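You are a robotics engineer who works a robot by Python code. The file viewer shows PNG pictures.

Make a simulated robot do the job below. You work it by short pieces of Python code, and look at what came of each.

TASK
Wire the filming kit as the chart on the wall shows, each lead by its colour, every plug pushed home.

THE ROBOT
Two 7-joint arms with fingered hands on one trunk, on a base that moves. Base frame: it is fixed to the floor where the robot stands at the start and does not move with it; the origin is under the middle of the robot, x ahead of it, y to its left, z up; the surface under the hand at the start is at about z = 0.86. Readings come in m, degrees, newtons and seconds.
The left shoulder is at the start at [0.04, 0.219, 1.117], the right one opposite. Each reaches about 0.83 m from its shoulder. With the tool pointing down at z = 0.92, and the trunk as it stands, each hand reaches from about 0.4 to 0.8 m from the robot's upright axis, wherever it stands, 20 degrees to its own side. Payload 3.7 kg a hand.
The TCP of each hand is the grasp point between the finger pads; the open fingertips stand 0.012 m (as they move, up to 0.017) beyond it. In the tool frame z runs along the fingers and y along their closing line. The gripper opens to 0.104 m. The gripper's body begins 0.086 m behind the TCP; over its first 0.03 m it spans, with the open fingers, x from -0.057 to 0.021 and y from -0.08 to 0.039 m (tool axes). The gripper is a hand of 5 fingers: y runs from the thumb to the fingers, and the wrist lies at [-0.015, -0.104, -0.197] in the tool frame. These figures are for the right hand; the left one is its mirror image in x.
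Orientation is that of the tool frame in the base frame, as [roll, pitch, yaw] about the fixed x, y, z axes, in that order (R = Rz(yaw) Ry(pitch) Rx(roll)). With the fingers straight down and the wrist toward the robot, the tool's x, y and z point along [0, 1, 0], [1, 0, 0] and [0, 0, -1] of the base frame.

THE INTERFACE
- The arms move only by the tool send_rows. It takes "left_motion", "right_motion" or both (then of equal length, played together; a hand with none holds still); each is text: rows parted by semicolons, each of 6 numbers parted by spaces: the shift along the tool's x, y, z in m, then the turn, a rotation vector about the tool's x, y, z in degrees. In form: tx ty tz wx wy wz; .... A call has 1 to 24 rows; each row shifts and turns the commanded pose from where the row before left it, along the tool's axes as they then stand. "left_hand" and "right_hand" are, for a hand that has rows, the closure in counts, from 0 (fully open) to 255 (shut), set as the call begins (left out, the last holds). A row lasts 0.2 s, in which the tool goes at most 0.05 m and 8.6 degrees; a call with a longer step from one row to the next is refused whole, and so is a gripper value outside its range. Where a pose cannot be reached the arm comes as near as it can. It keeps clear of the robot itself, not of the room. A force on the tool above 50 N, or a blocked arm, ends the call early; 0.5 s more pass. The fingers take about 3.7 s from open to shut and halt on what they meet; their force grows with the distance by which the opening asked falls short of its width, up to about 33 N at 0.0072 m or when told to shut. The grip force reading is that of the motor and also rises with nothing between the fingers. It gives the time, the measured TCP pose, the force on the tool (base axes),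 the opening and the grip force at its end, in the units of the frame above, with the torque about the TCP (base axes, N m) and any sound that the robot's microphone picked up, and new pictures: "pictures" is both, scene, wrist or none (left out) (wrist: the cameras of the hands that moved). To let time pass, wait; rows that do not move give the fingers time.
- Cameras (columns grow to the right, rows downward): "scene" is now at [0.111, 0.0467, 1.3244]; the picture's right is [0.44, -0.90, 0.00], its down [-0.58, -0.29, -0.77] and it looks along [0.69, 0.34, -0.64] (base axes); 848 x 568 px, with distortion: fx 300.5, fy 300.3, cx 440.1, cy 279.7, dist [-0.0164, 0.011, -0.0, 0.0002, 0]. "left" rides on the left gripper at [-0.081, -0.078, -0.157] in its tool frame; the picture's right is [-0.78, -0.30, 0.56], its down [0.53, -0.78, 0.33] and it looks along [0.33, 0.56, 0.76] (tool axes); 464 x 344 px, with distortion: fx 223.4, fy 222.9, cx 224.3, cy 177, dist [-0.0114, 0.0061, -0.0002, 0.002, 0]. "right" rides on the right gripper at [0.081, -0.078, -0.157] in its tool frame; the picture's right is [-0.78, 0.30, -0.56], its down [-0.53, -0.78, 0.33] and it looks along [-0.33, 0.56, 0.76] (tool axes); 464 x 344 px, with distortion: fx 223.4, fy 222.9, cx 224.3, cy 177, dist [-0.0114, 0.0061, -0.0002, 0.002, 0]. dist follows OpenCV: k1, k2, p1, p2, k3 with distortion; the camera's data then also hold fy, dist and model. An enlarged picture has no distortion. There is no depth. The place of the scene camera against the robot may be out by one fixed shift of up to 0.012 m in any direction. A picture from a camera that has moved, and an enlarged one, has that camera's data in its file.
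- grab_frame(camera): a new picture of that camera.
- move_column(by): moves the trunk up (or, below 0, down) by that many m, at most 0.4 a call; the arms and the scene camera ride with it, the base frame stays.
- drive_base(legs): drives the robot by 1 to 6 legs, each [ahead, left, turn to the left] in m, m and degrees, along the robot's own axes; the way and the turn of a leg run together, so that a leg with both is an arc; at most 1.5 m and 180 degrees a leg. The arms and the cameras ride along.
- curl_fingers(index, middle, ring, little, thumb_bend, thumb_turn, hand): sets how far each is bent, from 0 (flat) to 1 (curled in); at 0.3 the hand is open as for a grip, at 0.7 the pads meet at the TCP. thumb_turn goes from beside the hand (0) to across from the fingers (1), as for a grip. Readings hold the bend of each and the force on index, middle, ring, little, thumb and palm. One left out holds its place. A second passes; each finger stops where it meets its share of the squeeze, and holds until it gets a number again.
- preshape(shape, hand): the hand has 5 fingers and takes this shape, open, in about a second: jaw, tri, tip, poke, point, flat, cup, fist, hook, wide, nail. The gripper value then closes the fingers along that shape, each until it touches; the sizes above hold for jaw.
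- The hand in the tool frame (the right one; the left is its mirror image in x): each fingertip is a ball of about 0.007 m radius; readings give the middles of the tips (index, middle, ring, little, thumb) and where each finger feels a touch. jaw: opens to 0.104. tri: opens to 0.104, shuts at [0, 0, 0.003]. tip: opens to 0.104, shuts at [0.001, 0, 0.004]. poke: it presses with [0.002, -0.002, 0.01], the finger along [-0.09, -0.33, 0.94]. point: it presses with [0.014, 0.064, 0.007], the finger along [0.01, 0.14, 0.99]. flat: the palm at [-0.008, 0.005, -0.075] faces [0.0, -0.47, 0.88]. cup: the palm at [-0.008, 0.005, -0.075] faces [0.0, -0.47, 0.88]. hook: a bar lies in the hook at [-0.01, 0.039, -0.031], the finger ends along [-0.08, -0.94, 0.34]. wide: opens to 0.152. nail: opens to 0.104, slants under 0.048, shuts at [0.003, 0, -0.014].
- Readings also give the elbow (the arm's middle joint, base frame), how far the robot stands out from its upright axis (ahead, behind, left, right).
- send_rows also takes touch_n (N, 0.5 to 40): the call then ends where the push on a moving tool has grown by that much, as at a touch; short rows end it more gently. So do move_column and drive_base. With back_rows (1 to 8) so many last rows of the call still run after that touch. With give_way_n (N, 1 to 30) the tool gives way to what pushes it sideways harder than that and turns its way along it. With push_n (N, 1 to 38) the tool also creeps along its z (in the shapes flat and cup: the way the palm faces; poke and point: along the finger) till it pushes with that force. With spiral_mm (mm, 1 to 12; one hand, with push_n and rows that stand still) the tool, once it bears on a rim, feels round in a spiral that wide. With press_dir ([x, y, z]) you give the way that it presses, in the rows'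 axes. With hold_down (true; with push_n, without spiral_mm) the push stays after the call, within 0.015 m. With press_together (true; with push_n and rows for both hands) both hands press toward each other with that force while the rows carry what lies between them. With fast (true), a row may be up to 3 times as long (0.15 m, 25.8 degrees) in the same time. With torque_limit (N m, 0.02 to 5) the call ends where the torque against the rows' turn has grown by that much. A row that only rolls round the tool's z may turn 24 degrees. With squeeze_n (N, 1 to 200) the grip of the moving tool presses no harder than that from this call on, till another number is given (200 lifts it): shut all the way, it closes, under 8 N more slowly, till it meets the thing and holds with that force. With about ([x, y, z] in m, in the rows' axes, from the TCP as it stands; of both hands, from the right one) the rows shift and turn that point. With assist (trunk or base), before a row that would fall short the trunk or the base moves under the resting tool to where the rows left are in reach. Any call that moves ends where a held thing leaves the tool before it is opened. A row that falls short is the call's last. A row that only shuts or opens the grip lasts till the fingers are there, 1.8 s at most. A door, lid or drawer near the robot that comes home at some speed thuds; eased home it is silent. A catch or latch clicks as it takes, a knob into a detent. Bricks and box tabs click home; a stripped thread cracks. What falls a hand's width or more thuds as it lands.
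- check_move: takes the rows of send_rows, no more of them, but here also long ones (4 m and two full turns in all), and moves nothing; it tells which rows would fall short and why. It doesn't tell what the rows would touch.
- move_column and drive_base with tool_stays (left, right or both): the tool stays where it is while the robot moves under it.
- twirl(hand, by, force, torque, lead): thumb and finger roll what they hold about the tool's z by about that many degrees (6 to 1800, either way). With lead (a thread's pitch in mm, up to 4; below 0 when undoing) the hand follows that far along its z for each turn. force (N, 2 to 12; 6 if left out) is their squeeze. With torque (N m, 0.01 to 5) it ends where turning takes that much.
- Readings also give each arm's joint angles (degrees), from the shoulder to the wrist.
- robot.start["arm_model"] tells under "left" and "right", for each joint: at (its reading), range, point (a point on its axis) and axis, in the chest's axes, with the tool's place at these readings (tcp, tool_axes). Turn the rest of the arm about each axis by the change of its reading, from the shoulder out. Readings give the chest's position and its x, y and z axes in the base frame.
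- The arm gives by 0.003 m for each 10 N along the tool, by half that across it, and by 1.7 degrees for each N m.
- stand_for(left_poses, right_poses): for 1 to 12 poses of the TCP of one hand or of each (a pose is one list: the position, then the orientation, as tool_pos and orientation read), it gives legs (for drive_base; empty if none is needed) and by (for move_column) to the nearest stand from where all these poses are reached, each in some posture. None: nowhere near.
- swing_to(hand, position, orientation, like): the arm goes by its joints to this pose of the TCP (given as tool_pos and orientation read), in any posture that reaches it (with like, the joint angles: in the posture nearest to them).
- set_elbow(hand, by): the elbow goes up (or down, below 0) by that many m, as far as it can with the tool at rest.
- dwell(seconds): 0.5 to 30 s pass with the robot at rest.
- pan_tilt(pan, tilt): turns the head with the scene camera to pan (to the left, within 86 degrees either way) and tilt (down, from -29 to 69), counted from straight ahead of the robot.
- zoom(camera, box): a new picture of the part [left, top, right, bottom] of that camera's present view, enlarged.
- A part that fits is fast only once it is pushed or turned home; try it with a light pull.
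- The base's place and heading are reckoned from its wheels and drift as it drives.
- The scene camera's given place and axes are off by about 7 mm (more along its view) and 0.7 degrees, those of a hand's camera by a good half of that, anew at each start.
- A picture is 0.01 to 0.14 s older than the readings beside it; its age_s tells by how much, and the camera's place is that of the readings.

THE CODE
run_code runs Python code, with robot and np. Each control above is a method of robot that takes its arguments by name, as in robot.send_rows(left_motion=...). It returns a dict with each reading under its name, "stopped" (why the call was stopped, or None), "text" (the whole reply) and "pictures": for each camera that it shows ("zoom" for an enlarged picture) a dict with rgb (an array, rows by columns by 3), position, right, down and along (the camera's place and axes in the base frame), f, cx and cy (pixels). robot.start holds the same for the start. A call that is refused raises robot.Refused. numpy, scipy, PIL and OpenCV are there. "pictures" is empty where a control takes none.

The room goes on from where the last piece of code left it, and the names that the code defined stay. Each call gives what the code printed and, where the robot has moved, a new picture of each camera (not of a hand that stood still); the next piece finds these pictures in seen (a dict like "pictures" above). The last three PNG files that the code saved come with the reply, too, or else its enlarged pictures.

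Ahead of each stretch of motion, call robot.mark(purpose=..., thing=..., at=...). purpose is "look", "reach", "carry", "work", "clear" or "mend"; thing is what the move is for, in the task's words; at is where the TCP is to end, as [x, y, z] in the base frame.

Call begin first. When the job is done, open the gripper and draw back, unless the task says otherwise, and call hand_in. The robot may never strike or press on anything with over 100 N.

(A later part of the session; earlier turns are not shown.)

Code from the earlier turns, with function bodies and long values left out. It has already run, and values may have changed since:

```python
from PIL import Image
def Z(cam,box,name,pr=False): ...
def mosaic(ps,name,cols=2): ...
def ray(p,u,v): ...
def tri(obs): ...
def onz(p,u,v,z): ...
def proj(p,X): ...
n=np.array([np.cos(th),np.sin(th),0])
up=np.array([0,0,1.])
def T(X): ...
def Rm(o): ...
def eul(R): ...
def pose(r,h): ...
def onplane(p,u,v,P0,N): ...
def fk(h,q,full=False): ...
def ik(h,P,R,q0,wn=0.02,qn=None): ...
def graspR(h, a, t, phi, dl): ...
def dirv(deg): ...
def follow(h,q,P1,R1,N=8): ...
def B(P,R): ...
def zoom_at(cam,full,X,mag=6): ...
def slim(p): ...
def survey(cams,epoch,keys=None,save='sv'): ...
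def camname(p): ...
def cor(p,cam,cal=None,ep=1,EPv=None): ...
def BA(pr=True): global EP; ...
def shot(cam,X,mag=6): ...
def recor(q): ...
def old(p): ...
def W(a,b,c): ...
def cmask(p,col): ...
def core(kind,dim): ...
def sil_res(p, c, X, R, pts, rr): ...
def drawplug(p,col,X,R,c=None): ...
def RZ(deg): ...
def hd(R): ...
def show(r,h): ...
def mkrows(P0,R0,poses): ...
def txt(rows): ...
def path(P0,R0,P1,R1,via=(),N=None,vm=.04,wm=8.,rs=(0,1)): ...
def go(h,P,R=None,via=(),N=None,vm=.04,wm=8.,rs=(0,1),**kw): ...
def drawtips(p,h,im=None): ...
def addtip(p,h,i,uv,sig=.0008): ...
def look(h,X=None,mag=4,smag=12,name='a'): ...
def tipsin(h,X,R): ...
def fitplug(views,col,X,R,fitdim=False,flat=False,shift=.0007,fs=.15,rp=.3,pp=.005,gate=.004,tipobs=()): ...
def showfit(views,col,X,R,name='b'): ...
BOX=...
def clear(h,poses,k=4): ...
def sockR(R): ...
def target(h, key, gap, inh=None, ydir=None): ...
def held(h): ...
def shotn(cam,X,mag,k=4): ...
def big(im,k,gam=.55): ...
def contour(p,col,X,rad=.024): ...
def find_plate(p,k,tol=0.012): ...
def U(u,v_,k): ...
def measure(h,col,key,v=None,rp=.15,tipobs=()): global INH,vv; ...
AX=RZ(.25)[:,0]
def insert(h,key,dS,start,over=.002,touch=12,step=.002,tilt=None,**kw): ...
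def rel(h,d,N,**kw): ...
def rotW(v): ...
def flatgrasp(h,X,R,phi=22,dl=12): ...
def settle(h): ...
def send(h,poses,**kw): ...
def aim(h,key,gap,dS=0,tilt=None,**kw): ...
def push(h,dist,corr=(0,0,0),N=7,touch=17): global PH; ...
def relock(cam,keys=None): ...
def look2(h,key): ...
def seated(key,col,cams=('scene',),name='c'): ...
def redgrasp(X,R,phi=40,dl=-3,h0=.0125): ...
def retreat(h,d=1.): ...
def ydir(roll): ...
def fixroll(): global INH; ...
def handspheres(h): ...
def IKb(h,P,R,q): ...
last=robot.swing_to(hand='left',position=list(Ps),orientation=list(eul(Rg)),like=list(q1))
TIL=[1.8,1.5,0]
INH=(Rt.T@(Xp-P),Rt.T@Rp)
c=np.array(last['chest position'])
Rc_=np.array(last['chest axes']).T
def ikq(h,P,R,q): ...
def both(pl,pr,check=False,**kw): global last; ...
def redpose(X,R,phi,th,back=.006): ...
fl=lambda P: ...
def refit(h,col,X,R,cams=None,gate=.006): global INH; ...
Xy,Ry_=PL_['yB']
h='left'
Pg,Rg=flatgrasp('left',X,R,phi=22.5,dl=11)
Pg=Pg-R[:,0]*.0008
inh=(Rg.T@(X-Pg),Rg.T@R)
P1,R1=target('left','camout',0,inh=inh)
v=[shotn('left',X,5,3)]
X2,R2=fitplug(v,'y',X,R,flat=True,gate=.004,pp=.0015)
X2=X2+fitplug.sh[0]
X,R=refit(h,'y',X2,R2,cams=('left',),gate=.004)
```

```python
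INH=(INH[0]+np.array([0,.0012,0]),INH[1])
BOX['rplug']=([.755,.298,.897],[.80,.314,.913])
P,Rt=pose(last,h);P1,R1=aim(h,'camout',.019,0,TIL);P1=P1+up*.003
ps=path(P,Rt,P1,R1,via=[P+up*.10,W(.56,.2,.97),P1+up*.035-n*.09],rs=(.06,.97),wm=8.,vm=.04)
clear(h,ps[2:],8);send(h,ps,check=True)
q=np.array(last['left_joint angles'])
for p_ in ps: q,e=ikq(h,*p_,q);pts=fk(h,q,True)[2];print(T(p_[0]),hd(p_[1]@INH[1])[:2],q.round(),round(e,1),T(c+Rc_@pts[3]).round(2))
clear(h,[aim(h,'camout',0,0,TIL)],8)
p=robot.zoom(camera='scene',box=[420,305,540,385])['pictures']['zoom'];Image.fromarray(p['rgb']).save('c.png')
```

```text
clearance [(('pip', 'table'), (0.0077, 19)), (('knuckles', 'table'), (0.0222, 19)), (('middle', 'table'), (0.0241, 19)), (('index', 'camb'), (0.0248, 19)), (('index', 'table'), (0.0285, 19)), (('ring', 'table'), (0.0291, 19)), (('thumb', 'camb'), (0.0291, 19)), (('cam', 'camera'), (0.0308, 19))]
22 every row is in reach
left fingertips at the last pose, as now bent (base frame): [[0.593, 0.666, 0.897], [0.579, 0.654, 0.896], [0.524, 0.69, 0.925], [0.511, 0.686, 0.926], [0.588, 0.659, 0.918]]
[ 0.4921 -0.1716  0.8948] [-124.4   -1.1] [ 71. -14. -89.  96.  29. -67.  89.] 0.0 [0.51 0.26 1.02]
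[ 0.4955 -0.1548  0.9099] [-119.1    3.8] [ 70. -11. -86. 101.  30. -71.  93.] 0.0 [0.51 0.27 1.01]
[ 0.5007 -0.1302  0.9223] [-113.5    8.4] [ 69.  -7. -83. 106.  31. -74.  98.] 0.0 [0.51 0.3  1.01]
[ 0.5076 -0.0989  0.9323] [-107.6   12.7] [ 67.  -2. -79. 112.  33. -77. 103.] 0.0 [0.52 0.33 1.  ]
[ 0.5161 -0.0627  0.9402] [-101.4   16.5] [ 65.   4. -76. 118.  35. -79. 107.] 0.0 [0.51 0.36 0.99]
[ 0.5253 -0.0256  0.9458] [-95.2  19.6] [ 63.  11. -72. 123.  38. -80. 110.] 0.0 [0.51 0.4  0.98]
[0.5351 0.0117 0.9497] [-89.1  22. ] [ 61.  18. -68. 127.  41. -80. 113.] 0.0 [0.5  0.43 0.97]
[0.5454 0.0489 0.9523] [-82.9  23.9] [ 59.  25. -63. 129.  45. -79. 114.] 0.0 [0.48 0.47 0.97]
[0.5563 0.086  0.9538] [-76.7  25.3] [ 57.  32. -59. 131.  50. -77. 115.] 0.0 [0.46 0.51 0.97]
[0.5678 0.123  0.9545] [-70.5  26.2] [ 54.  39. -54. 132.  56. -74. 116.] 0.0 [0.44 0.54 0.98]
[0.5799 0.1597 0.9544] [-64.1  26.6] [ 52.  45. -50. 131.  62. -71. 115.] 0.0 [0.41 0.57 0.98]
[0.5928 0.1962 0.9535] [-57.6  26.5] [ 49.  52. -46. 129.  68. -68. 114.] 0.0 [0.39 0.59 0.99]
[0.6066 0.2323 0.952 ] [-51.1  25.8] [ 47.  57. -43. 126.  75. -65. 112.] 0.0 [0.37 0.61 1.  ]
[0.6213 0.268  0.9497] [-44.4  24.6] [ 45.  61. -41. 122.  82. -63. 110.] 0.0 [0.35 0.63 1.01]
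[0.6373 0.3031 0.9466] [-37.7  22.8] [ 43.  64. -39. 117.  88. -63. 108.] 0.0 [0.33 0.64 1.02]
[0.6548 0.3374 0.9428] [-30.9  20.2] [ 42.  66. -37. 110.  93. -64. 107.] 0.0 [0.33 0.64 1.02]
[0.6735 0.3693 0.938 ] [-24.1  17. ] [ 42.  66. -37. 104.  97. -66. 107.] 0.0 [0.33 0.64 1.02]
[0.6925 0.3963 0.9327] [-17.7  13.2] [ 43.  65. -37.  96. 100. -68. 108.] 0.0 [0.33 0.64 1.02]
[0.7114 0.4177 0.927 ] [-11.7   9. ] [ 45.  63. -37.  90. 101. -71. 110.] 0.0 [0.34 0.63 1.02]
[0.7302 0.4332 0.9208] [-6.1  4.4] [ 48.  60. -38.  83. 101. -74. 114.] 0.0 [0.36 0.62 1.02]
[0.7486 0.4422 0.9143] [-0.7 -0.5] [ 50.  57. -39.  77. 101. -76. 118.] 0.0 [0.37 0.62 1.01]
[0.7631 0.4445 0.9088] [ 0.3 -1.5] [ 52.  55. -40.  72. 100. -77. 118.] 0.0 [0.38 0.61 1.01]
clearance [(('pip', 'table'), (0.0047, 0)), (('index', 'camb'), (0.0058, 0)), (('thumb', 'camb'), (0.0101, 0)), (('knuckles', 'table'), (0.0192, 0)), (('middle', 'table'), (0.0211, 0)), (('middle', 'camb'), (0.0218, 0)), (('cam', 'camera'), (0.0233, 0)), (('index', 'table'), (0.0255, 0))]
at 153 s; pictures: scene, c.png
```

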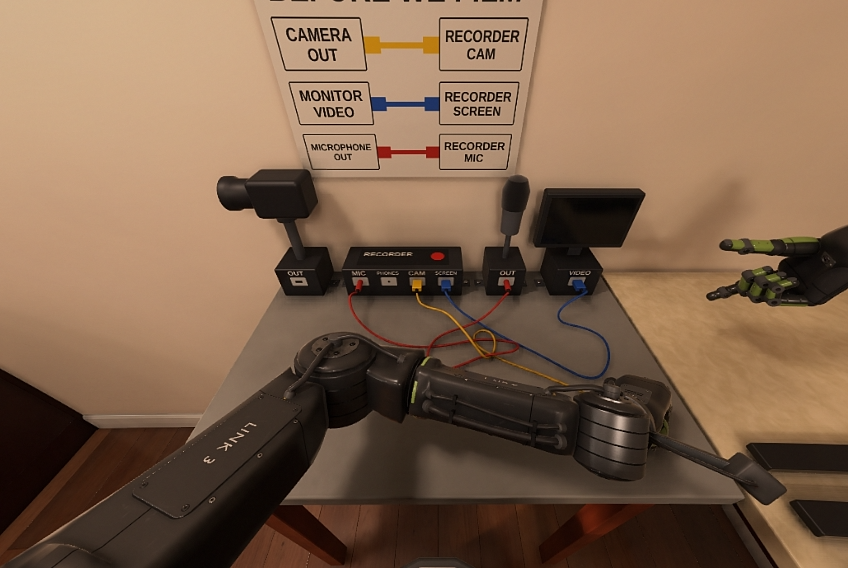

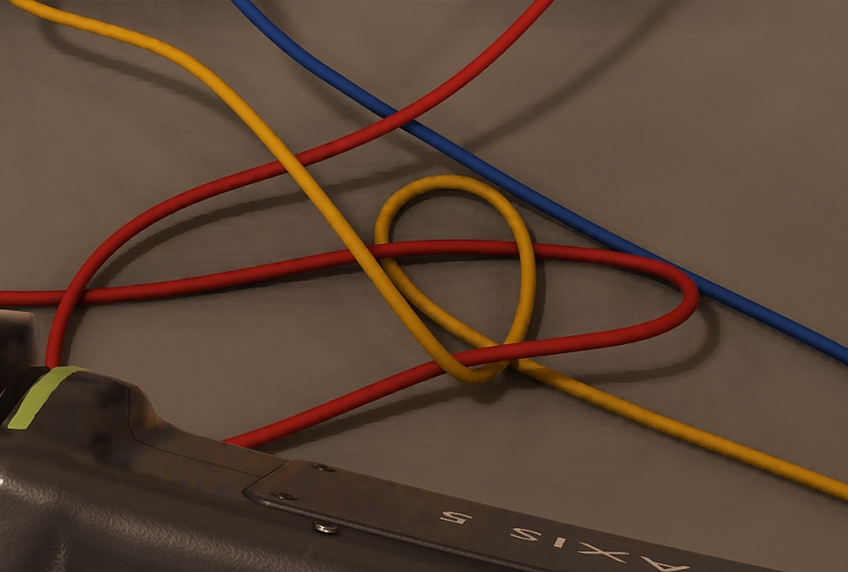

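```python
robot.mark(purpose='carry',thing='yellow plug to the camera OUT socket',at=fl(P1))
r=send(h,ps)
USE3=False
dS=measure(h,'y','camout');tipsin(h,*held(h))
```

```text
t 158.1 stopped None | T [0.7608 0.4468 0.9082] [-101.3, 1.7, -137.9] F [0.3 0.1 0.3] M [0.0, -0.01, 0.02]
   gap 0.0064 grip 9.7 bend [0.68, 0.67, 1.0, 1.0, 0.67, 1.0] ff [4.7, 4.3, 0.1, 0.0, 8.9, 0.0] q [53.4, 55.8, -42.6, 72.3, 101.9, -75.8, 117.7]
   tips [[-0.008, 0.0107, 0.0043], [0.0081, 0.0098, 0.0045], [0.0252, -0.004, -0.0657], [0.0365, -0.006, -0.0699], [-0.0006, -0.0112, 0.0032]]
    {'left_touch': [[-0.0073, 0.0048, 0.0034], [0.0084, 0.0046, 0.004], None, None, [-0.0005, -0.0065, 0.0026]], "left joints allow a turn about the tool's z of": [170.0, -50.0]}
   err mm [-2.3  2.4 -0.6] deg [-0.14  0.18  0.22]
   settled by [ 1.1  0.  -0.6]
   rest err mm [-1.2  2.4 -1.2] deg [-0.16 -0.02  0.04]
   relock left ['dot'] [-0.8  0.  -0.8] [ 0.3  0.2 -0.4]
   relock scene ['phones', 'dot'] [ 0.4 -0.  -0. ] [ 0.3 -0.  -0.2]
plug [0.7634 0.4429 0.908 ] [  2.6   0.1 -86.2   3.8] sd [0.5 0.6 0.6 0.7 0.3 0.3] sh [[0.7, -0.1, 0.2], [-0.7, 0.1, -0.2]] cost 10.3
plate mm [None, ([0.2, 0.2], 0.9)]
socket seen - map mm [-0.  -0.1 -0.1]  tip - socket mm [-12.9   3.2   2.6]
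tips in plug frame mm (index, middle, thumb) [[7.3, 11.8, 4.3], [-7.6, 11.1, -1.8], [0.9, -10.0, -0.2]]
at 158 s; pictures: scene, left, b.png, a.png
```

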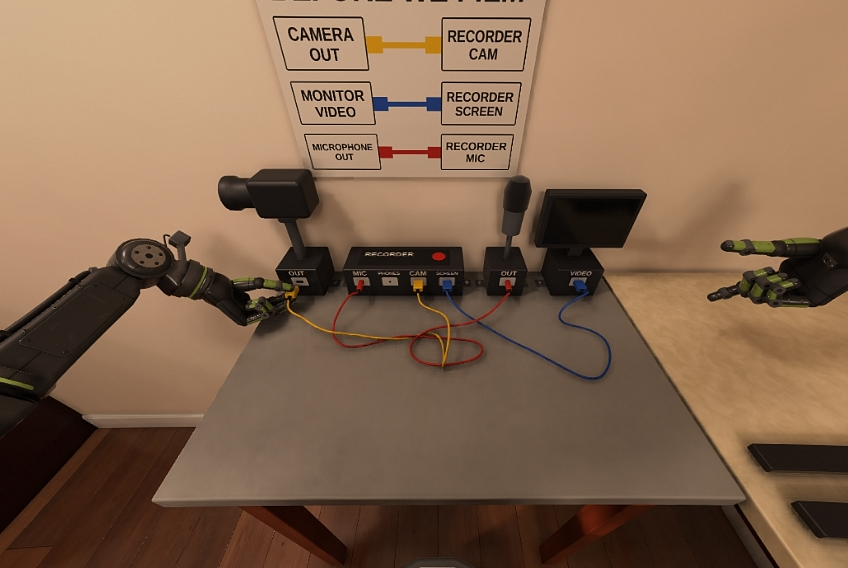

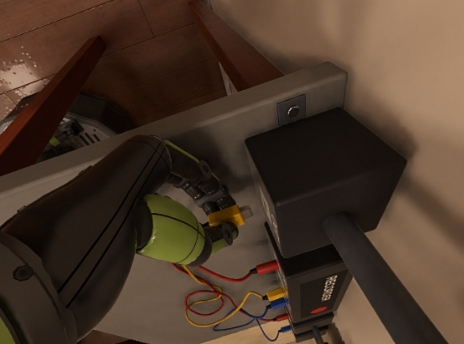

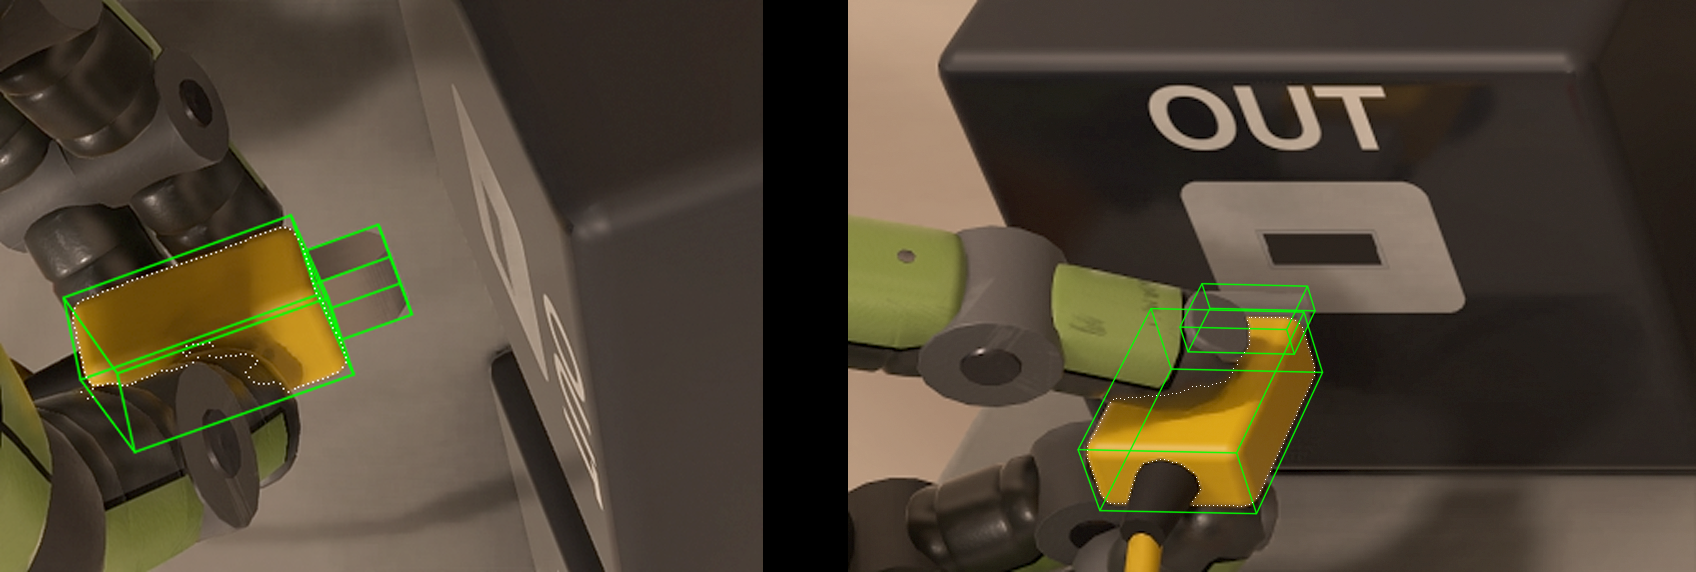

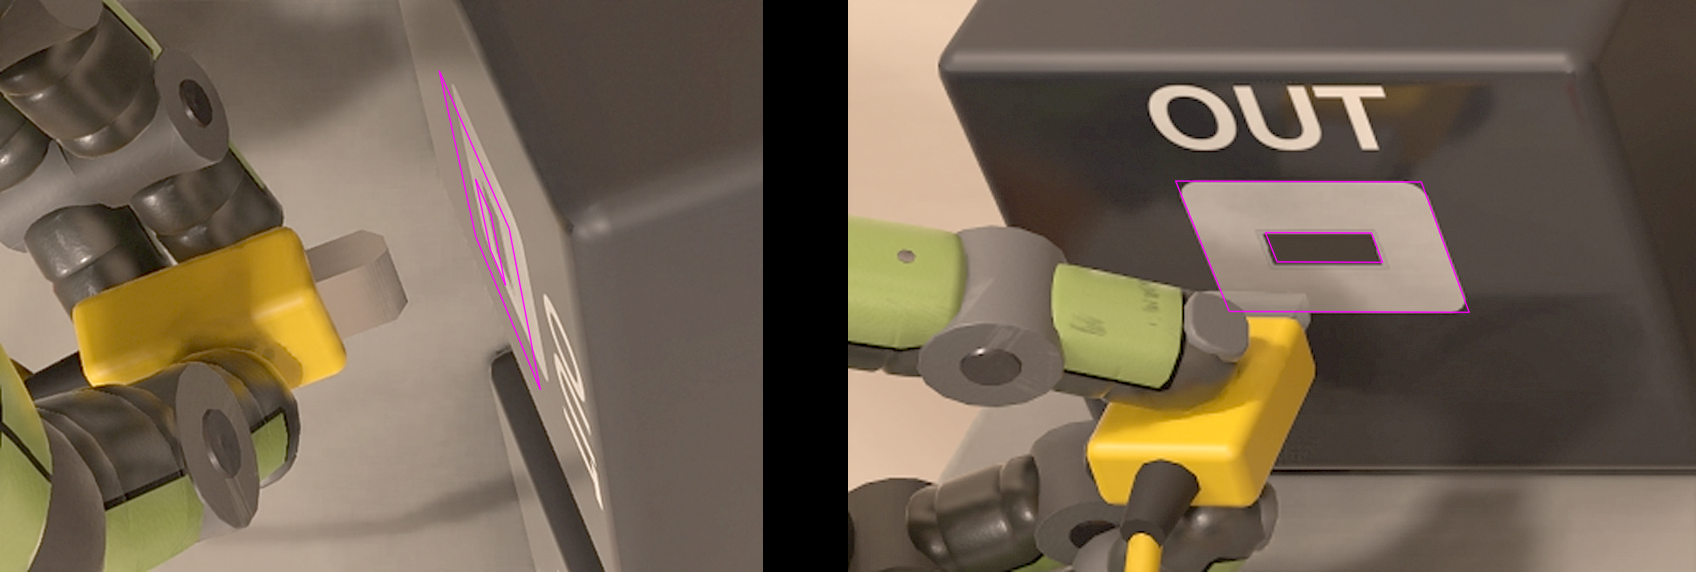

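```python
P1,R1=aim(h,'camout',.011,dS,TIL);clear(h,[(P1,R1),aim(h,'camout',0,dS,TIL)],5)
r=go(h,P1,R1,N=3)
dS=measure(h,'y','camout');tipsin(h,*held(h))
```

```text
clearance [(('pip', 'table'), (0.0035, 0)), (('index', 'camb'), (0.0041, 1)), (('thumb', 'camb'), (0.0064, 1)), (('knuckles', 'table'), (0.0179, 0)), (('middle', 'camb'), (0.0184, 1))]
t 159.1 stopped None | T [0.7716 0.4435 0.9053] [-100.0, -0.5, -140.0] F [ 0.3 -0.5 -0.3] M [0.02, 0.01, 0.01]
   gap 0.0064 grip 9.4 bend [0.68, 0.67, 1.0, 1.0, 0.67, 1.0] ff [4.7, 4.5, 0.0, 0.0, 8.9, 0.0] q [56.4, 51.6, -43.0, 64.3, 102.7, -79.9, 113.5]
   tips [[-0.008, 0.0107, 0.0043], [0.0081, 0.0098, 0.0045], [0.0252, -0.004, -0.0657], [0.0365, -0.006, -0.0699], [-0.0006, -0.0112, 0.0032]]
    {'left_touch': [[-0.0076, 0.0046, 0.0029], [0.0082, 0.0048, 0.0041], None, None, [0.0007, -0.0062, 0.0026]], "left joints allow a turn about the tool's z of": [160.0, -30.0]}
   err mm [-1.3 -1.2 -0.1] deg [0.04 0.21 0.37]
   settled by [2.5 1.  0.6]
   rest err mm [ 1.2 -0.2  0.4] deg [-0.04  0.09  0.28]
   relock left ['dot'] [-1.8 -0.1 -0.6] [ 0.2  0.2 -0.8]
   relock scene ['phones', 'dot'] [ 0.4  0.  -0.1] [ 0.2  0.  -0.2]
plug [0.7745 0.4396 0.9063] [  0.4  -1.7 -87.6   1.7] sd [0.5 0.6 0.6 0.6 0.3 0.3] sh [[0.5, 0.2, 0.2], [-0.5, -0.2, -0.2]] cost 10.9
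plate mm [None, ([0.3, 0.1], 0.69)]
socket seen - map mm [0.  0.1 0. ]  tip - socket mm [-1.8 -1.2 -0. ]
tips in plug frame mm (index, middle, thumb) [[8.3, 11.7, 5.2], [-6.6, 11.0, -1.0], [1.9, -10.1, 0.7]]
at 159 s; pictures: scene, left, b.png, a.png
```

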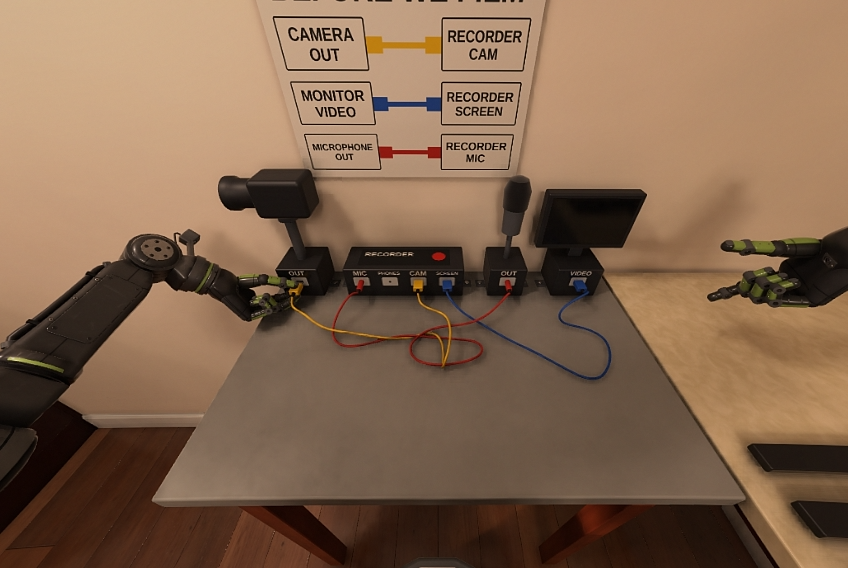

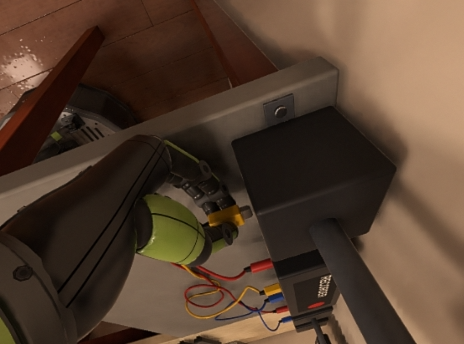

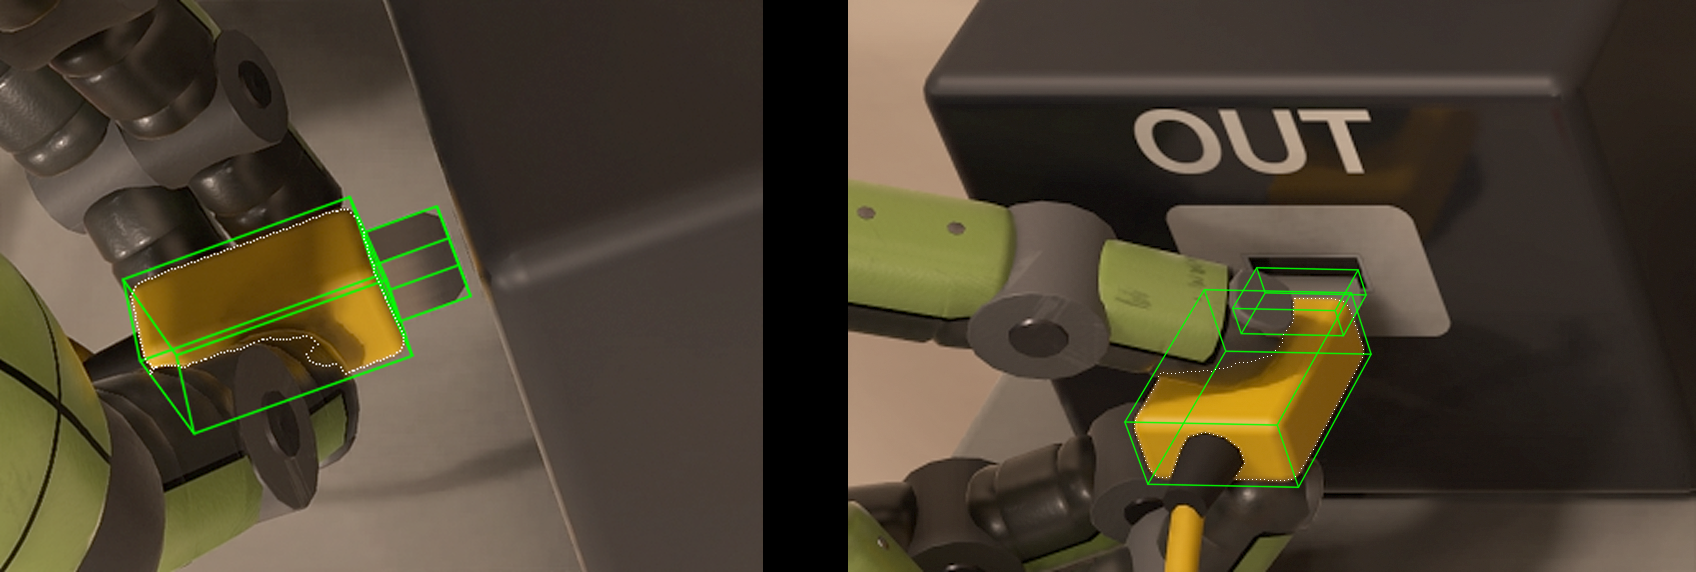

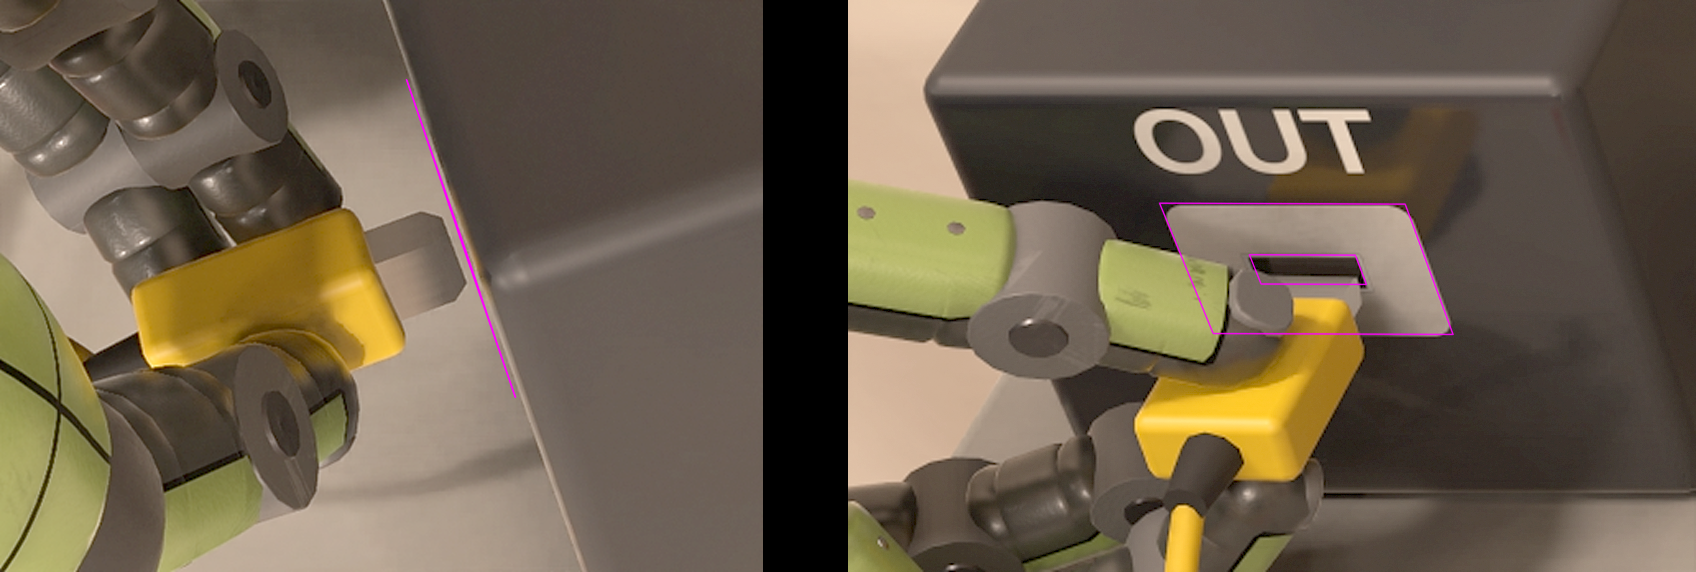

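```python
P,Rt=pose(last,h)
robot.mark(purpose='work',thing='yellow plug into the camera OUT socket',at=fl(P+AX*.0115))
r=push(h,.0085,(0,.0012,0),N=4,touch=9)
dS=measure(h,'y','camout');tipsin(h,*held(h))
```

```text
t 160.2 stopped None | T [0.7794 0.446  0.905 ] [-100.0, -0.7, -140.3] F [-6.5 -0.1  0.2] M [-0.03, -0.02, 0.0]
   gap 0.0071 grip 14.2 bend [0.69, 0.68, 1.0, 1.0, 0.67, 1.0] ff [5.6, 6.7, 0.0, 0.1, 12.1, 0.1] q [57.8, 50.0, -43.3, 61.1, 102.1, -80.9, 112.2]
   tips [[-0.0082, 0.0088, 0.0038], [0.0091, 0.0101, 0.0043], [0.0252, -0.004, -0.0657], [0.0365, -0.006, -0.0699], [0.0007, -0.0112, 0.0025]]
    {'left_touch': [[-0.0081, 0.0049, 0.0035], [0.0091, 0.0048, 0.0036], None, None, [0.0011, -0.0067, 0.0029]], "left joints allow a turn about the tool's z of": [160.0, -30.0]}
   err mm [-3.3  0.3 -0.9] deg [ 0.01  0.3  -0.21]
   settled by [-1.1 -0.2 -0.9]
   rest err mm [-4.4  0.1 -1.8] deg [-0.01  0.19 -0.21]
   relock left ['dot'] [-0.4 -0.1  0.1] [-0.1  0.  -0.2]
   relock scene ['phones', 'dot'] [ 0.5 -0.  -0.1] [ 0.3  0.  -0.3]
plug [0.7789 0.4409 0.9058] [ -0.4  -0.  -87.8   2.2] sd [0.5 0.7 0.6 0.7 0.3 0.3] sh [[0.4, 0.1, 0.1], [-0.4, -0.1, -0.1]] cost 9.9
plate mm [None, None]
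socket seen - map mm [ 0. -0.  0.]  tip - socket mm [ 2.6 -0.1  0.2]
tips in plug frame mm (index, middle, thumb) [[7.7, 11.3, 5.4], [-8.2, 12.2, -1.4], [0.5, -8.9, 0.9]]
at 160 s; pictures: scene, left, b.png, a.png
```

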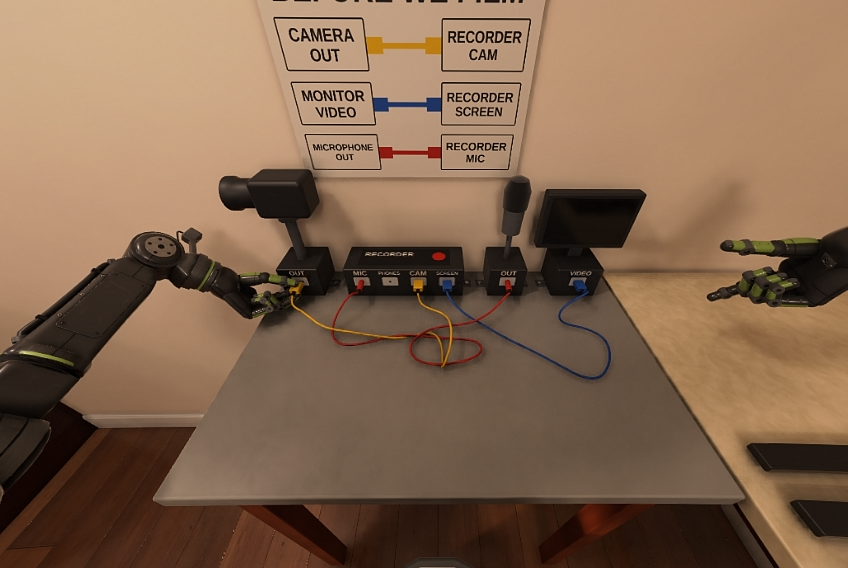

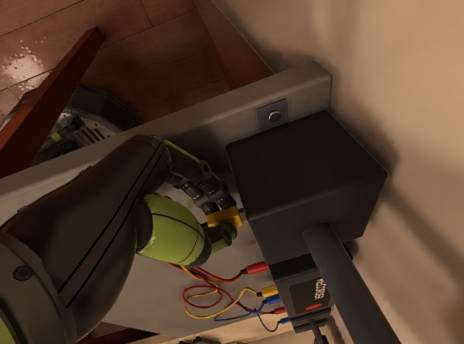

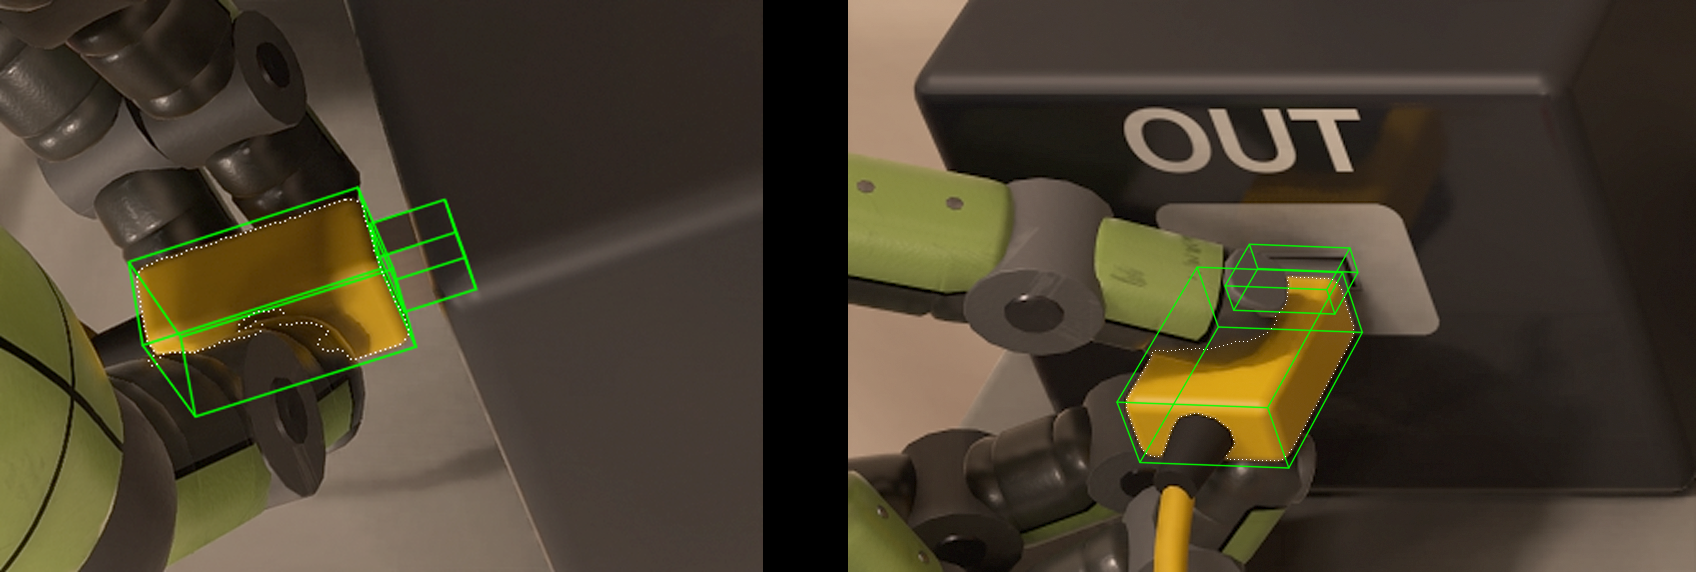

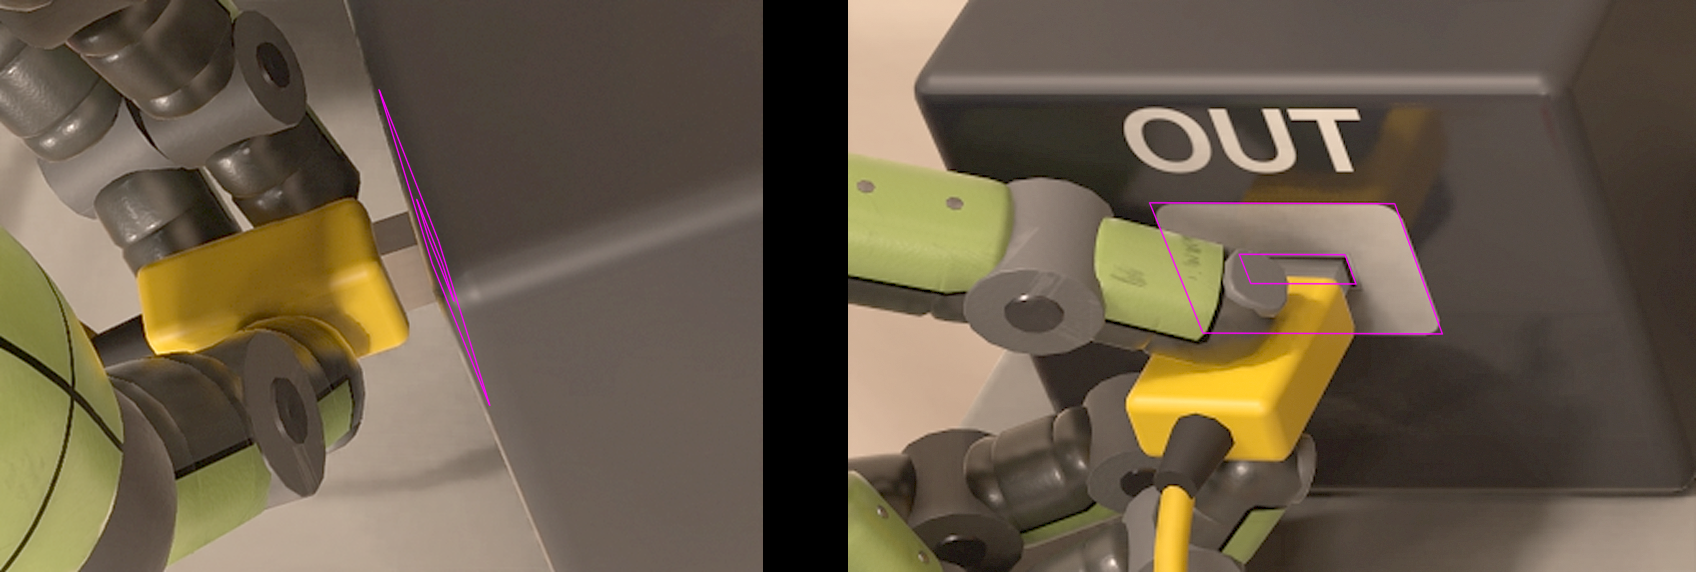

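```python
r=send(h,[],still=2,hand=255,squeeze_n=24)
r=push(h,.0095,(0,0,.0003),N=5,touch=11)
dS=measure(h,'y','camout');tipsin(h,*held(h))
```

```text
t 160.9 stopped None | T [0.7806 0.446  0.9059] [-99.9, -0.6, -140.0] F [-4.1  1.   1.7] M [0.02, -0.04, -0.02]
   gap 0.0053 grip 24.0 bend [0.69, 0.69, 1.0, 1.0, 0.67, 1.0] ff [11.2, 10.7, 0.1, 0.1, 22.8, 0.0] q [57.9, 50.0, -43.3, 61.1, 102.1, -80.8, 112.2]
   tips [[-0.0082, 0.0088, 0.0038], [0.0134, 0.0075, 0.0044], [0.0252, -0.004, -0.0657], [0.0365, -0.006, -0.0699], [0.0003, -0.0109, 0.0026]]
    {'left_mean force': [-5.12, -1.31, 0.33], 'left_touch': [[-0.008, 0.0047, 0.0032], [0.0133, 0.004, 0.003], None, None, [0.001, -0.0068, 0.003]], 'right_mean force': [0.14, 0.08, -0.08], "left joints allow a turn about the tool's z of": [160.0, -30.0]}
   settled by [-0.5  0.6 -1.8]
t 162.4 stopped None | T [0.7866 0.4458 0.9055] [-100.0, -0.7, -140.5] F [-10.8   1.1  -0.4] M [-0.05, -0.02, -0.02]
   gap 0.0052 grip 23.5 bend [0.69, 0.69, 1.0, 1.0, 0.67, 1.0] ff [11.4, 11.7, 0.0, 0.0, 23.1, 0.1] q [59.4, 48.2, -43.6, 57.7, 101.4, -81.8, 110.8]
   tips [[-0.0074, 0.0095, 0.0028], [0.0134, 0.0075, 0.0044], [0.0252, -0.004, -0.0657], [0.0365, -0.006, -0.0699], [0.0028, -0.0106, 0.0017]]
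    {'left_touch': [[-0.0072, 0.005, 0.0028], [0.0135, 0.0033, 0.0028], None, None, [0.0034, -0.007, 0.0028]], "left joints allow a turn about the tool's z of": [150.0, -30.0], 'heard': 'snap'}
   err mm [-2.9 -0.8  1.1] deg [ 0.03  0.32 -0.29]
   settled by [-0.6  0.4 -0.7]
   rest err mm [-3.5 -0.5  0.4] deg [ 0.03  0.08 -0.16]
   relock left ['dot'] [-0.5 -0.  -0.1] [ 0.   0.1 -0.2]
   relock scene ['phones', 'dot'] [ 0.4 -0.1 -0.1] [ 0.3  0.  -0.3]
plug [0.7843 0.441  0.9068] [ -2.   -2.7 -86.9   1.7] sd [0.5 0.7 0.6 0.9 0.4 0.4] sh [[0.4, -0.0, 0.1], [-0.4, 0.0, -0.1]] cost 11.3
plate mm [None, None]
socket seen - map mm [-0.  0.  0.]  tip - socket mm [ 8.  -0.7  0.1]
tips in plug frame mm (index, middle, thumb) [[9.3, 11.7, 6.7], [-9.1, 10.4, -3.2], [0.1, -8.1, 1.1]]
at 162 s; pictures: scene, left, b.png, a.png
```

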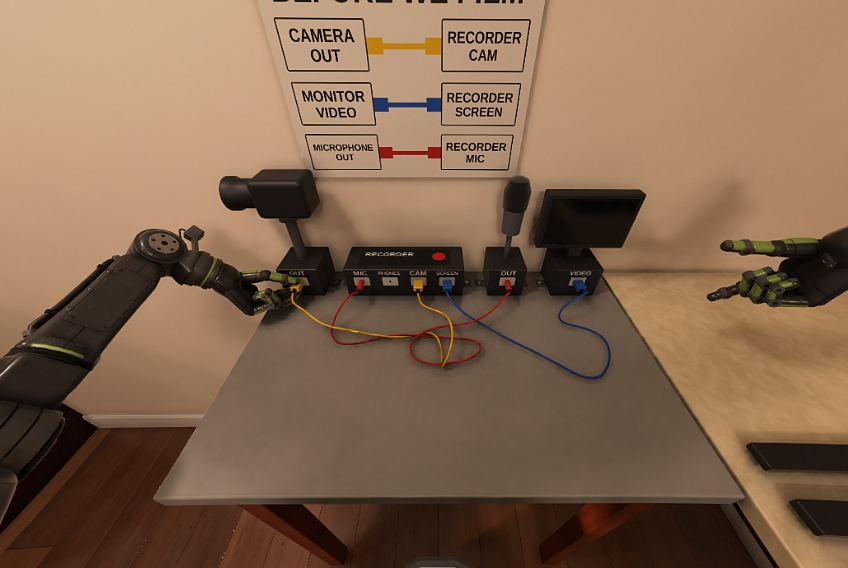

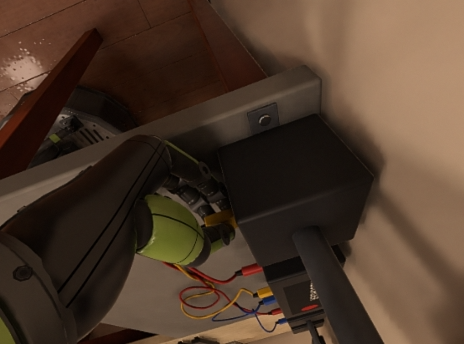

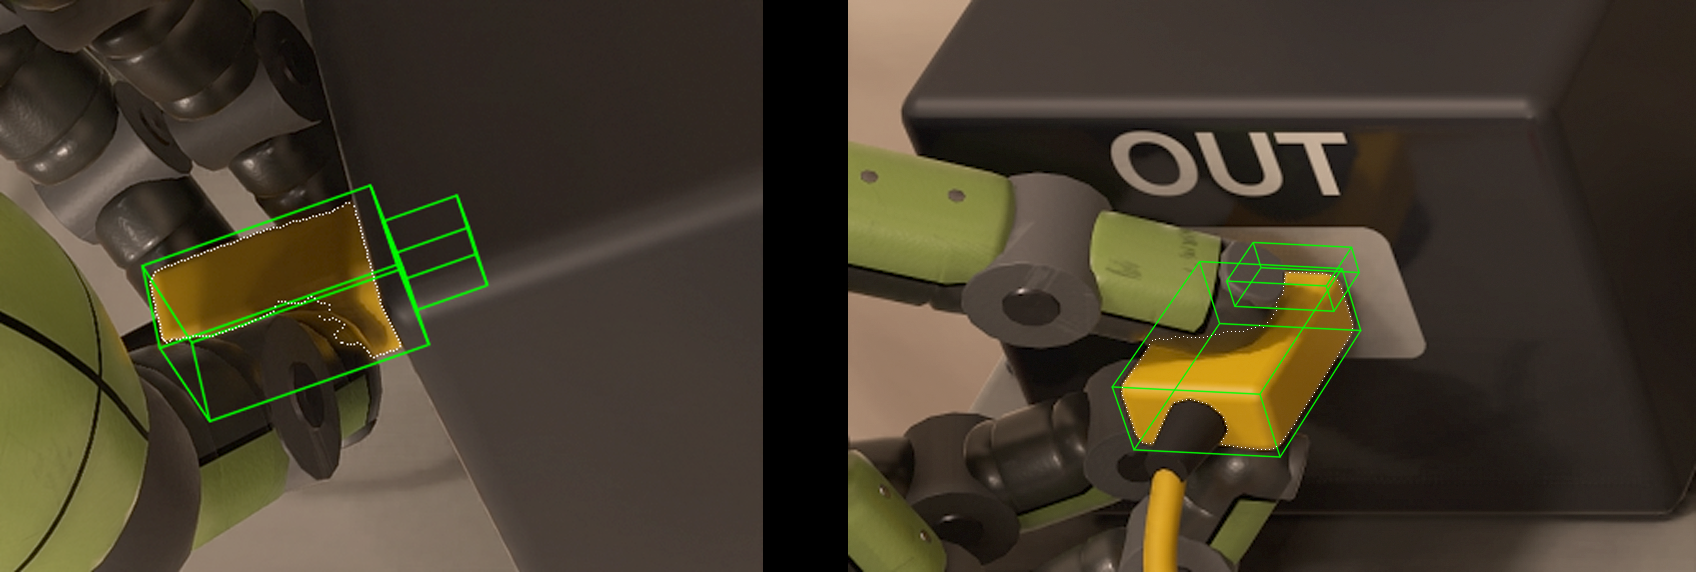

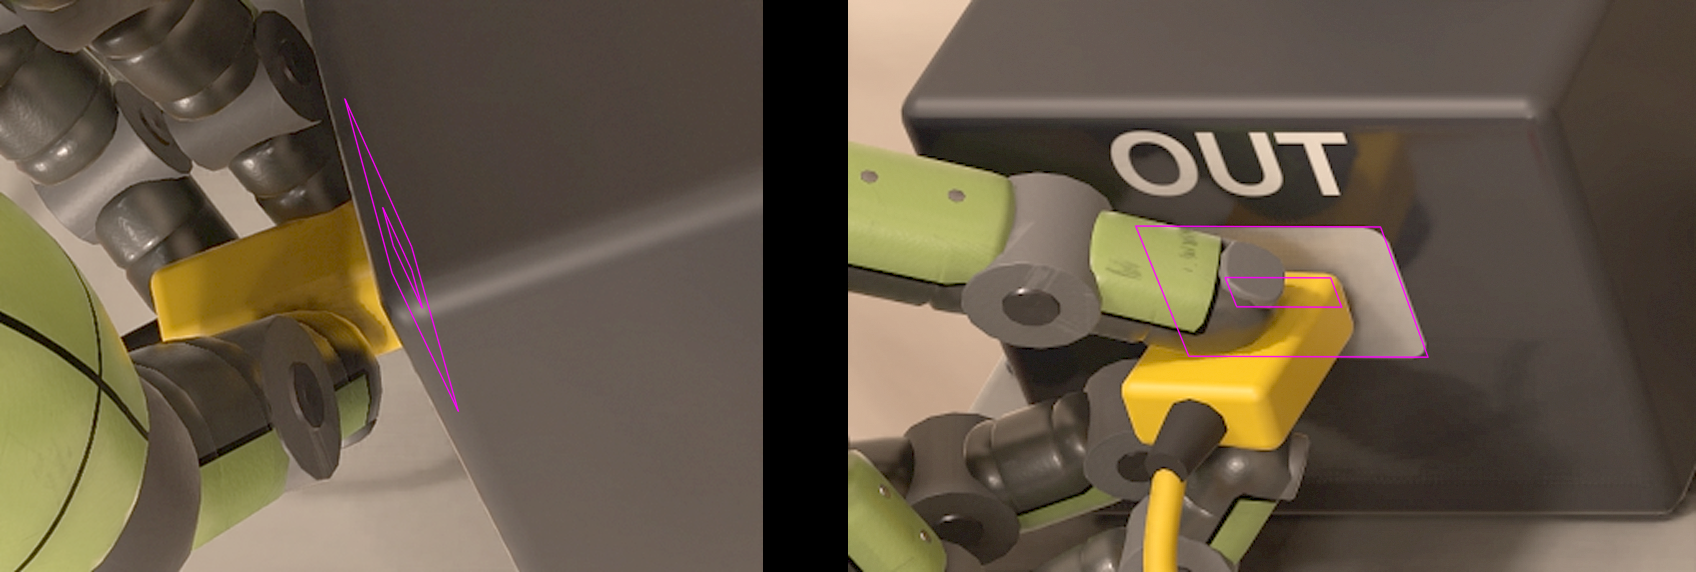

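```python
r=push(h,.0042,(0,-.0007,-.0005),N=3,touch=10)
dS=measure(h,'y','camout');tipsin(h,*held(h))
v=seated('camout','y',cams=('scene',),name='c')
```

```text
t 163.4 stopped None | T [0.7885 0.4448 0.9058] [-100.2, -0.8, -140.3] F [-17.9   2.1   1.5] M [0.0, 0.03, -0.02]
   gap 0.0053 grip 23.9 bend [0.69, 0.69, 1.0, 1.0, 0.67, 1.0] ff [18.9, 11.9, 0.0, 0.1, 24.1, 0.0] q [60.1, 47.5, -43.9, 56.3, 101.1, -82.3, 110.3]
   tips [[-0.0074, 0.0095, 0.0028], [0.013, 0.0096, 0.0045], [0.0252, -0.004, -0.0657], [0.0365, -0.006, -0.0699], [0.0024, -0.0111, 0.0028]]
    {'left_touch': [[-0.0081, 0.0057, 0.0047], [0.0133, 0.0046, 0.003], None, None, [0.0021, -0.0064, 0.0036]], "left joints allow a turn about the tool's z of": [150.0, -20.0]}
   err mm [-1.7 -0.7  1.5] deg [0.15 0.41 0.07]
   settled by [-0.9  0.3  0.1]
   rest err mm [-2.7 -0.4  1.6] deg [ 0.05  0.33 -0.15]
   relock left ['dot'] [-0.8  0.2 -1.4] [ 0.6  0.3 -0.4]
   relock scene ['phones', 'dot'] [ 0.4 -0.1 -0.1] [ 0.2  0.  -0.3]
plug [0.785  0.4405 0.9067] [ -1.4  -2.  -87.2   2. ] sd [0.5 0.7 0.6 0.8 0.4 0.4] sh [[0.7, -0.1, 0.2], [-0.7, 0.1, -0.2]] cost 12.1
plate mm [None, None]
socket seen - map mm [-0. -0. -0.]  tip - socket mm [ 8.8 -0.9  0.3]
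tips in plug frame mm (index, middle, thumb) [[9.9, 10.6, 6.0], [-8.3, 11.1, -3.4], [1.8, -9.7, -0.3]]
   relock scene ['phones', 'dot'] [ 0.4 -0.1 -0.1] [ 0.2  0.  -0.3]
camout gap mm 0.35 [-0.03  0.04] [-1.2 -1.6 87.5 -1.9]
at 163 s; pictures: scene, b.png, a.png, c.png
```

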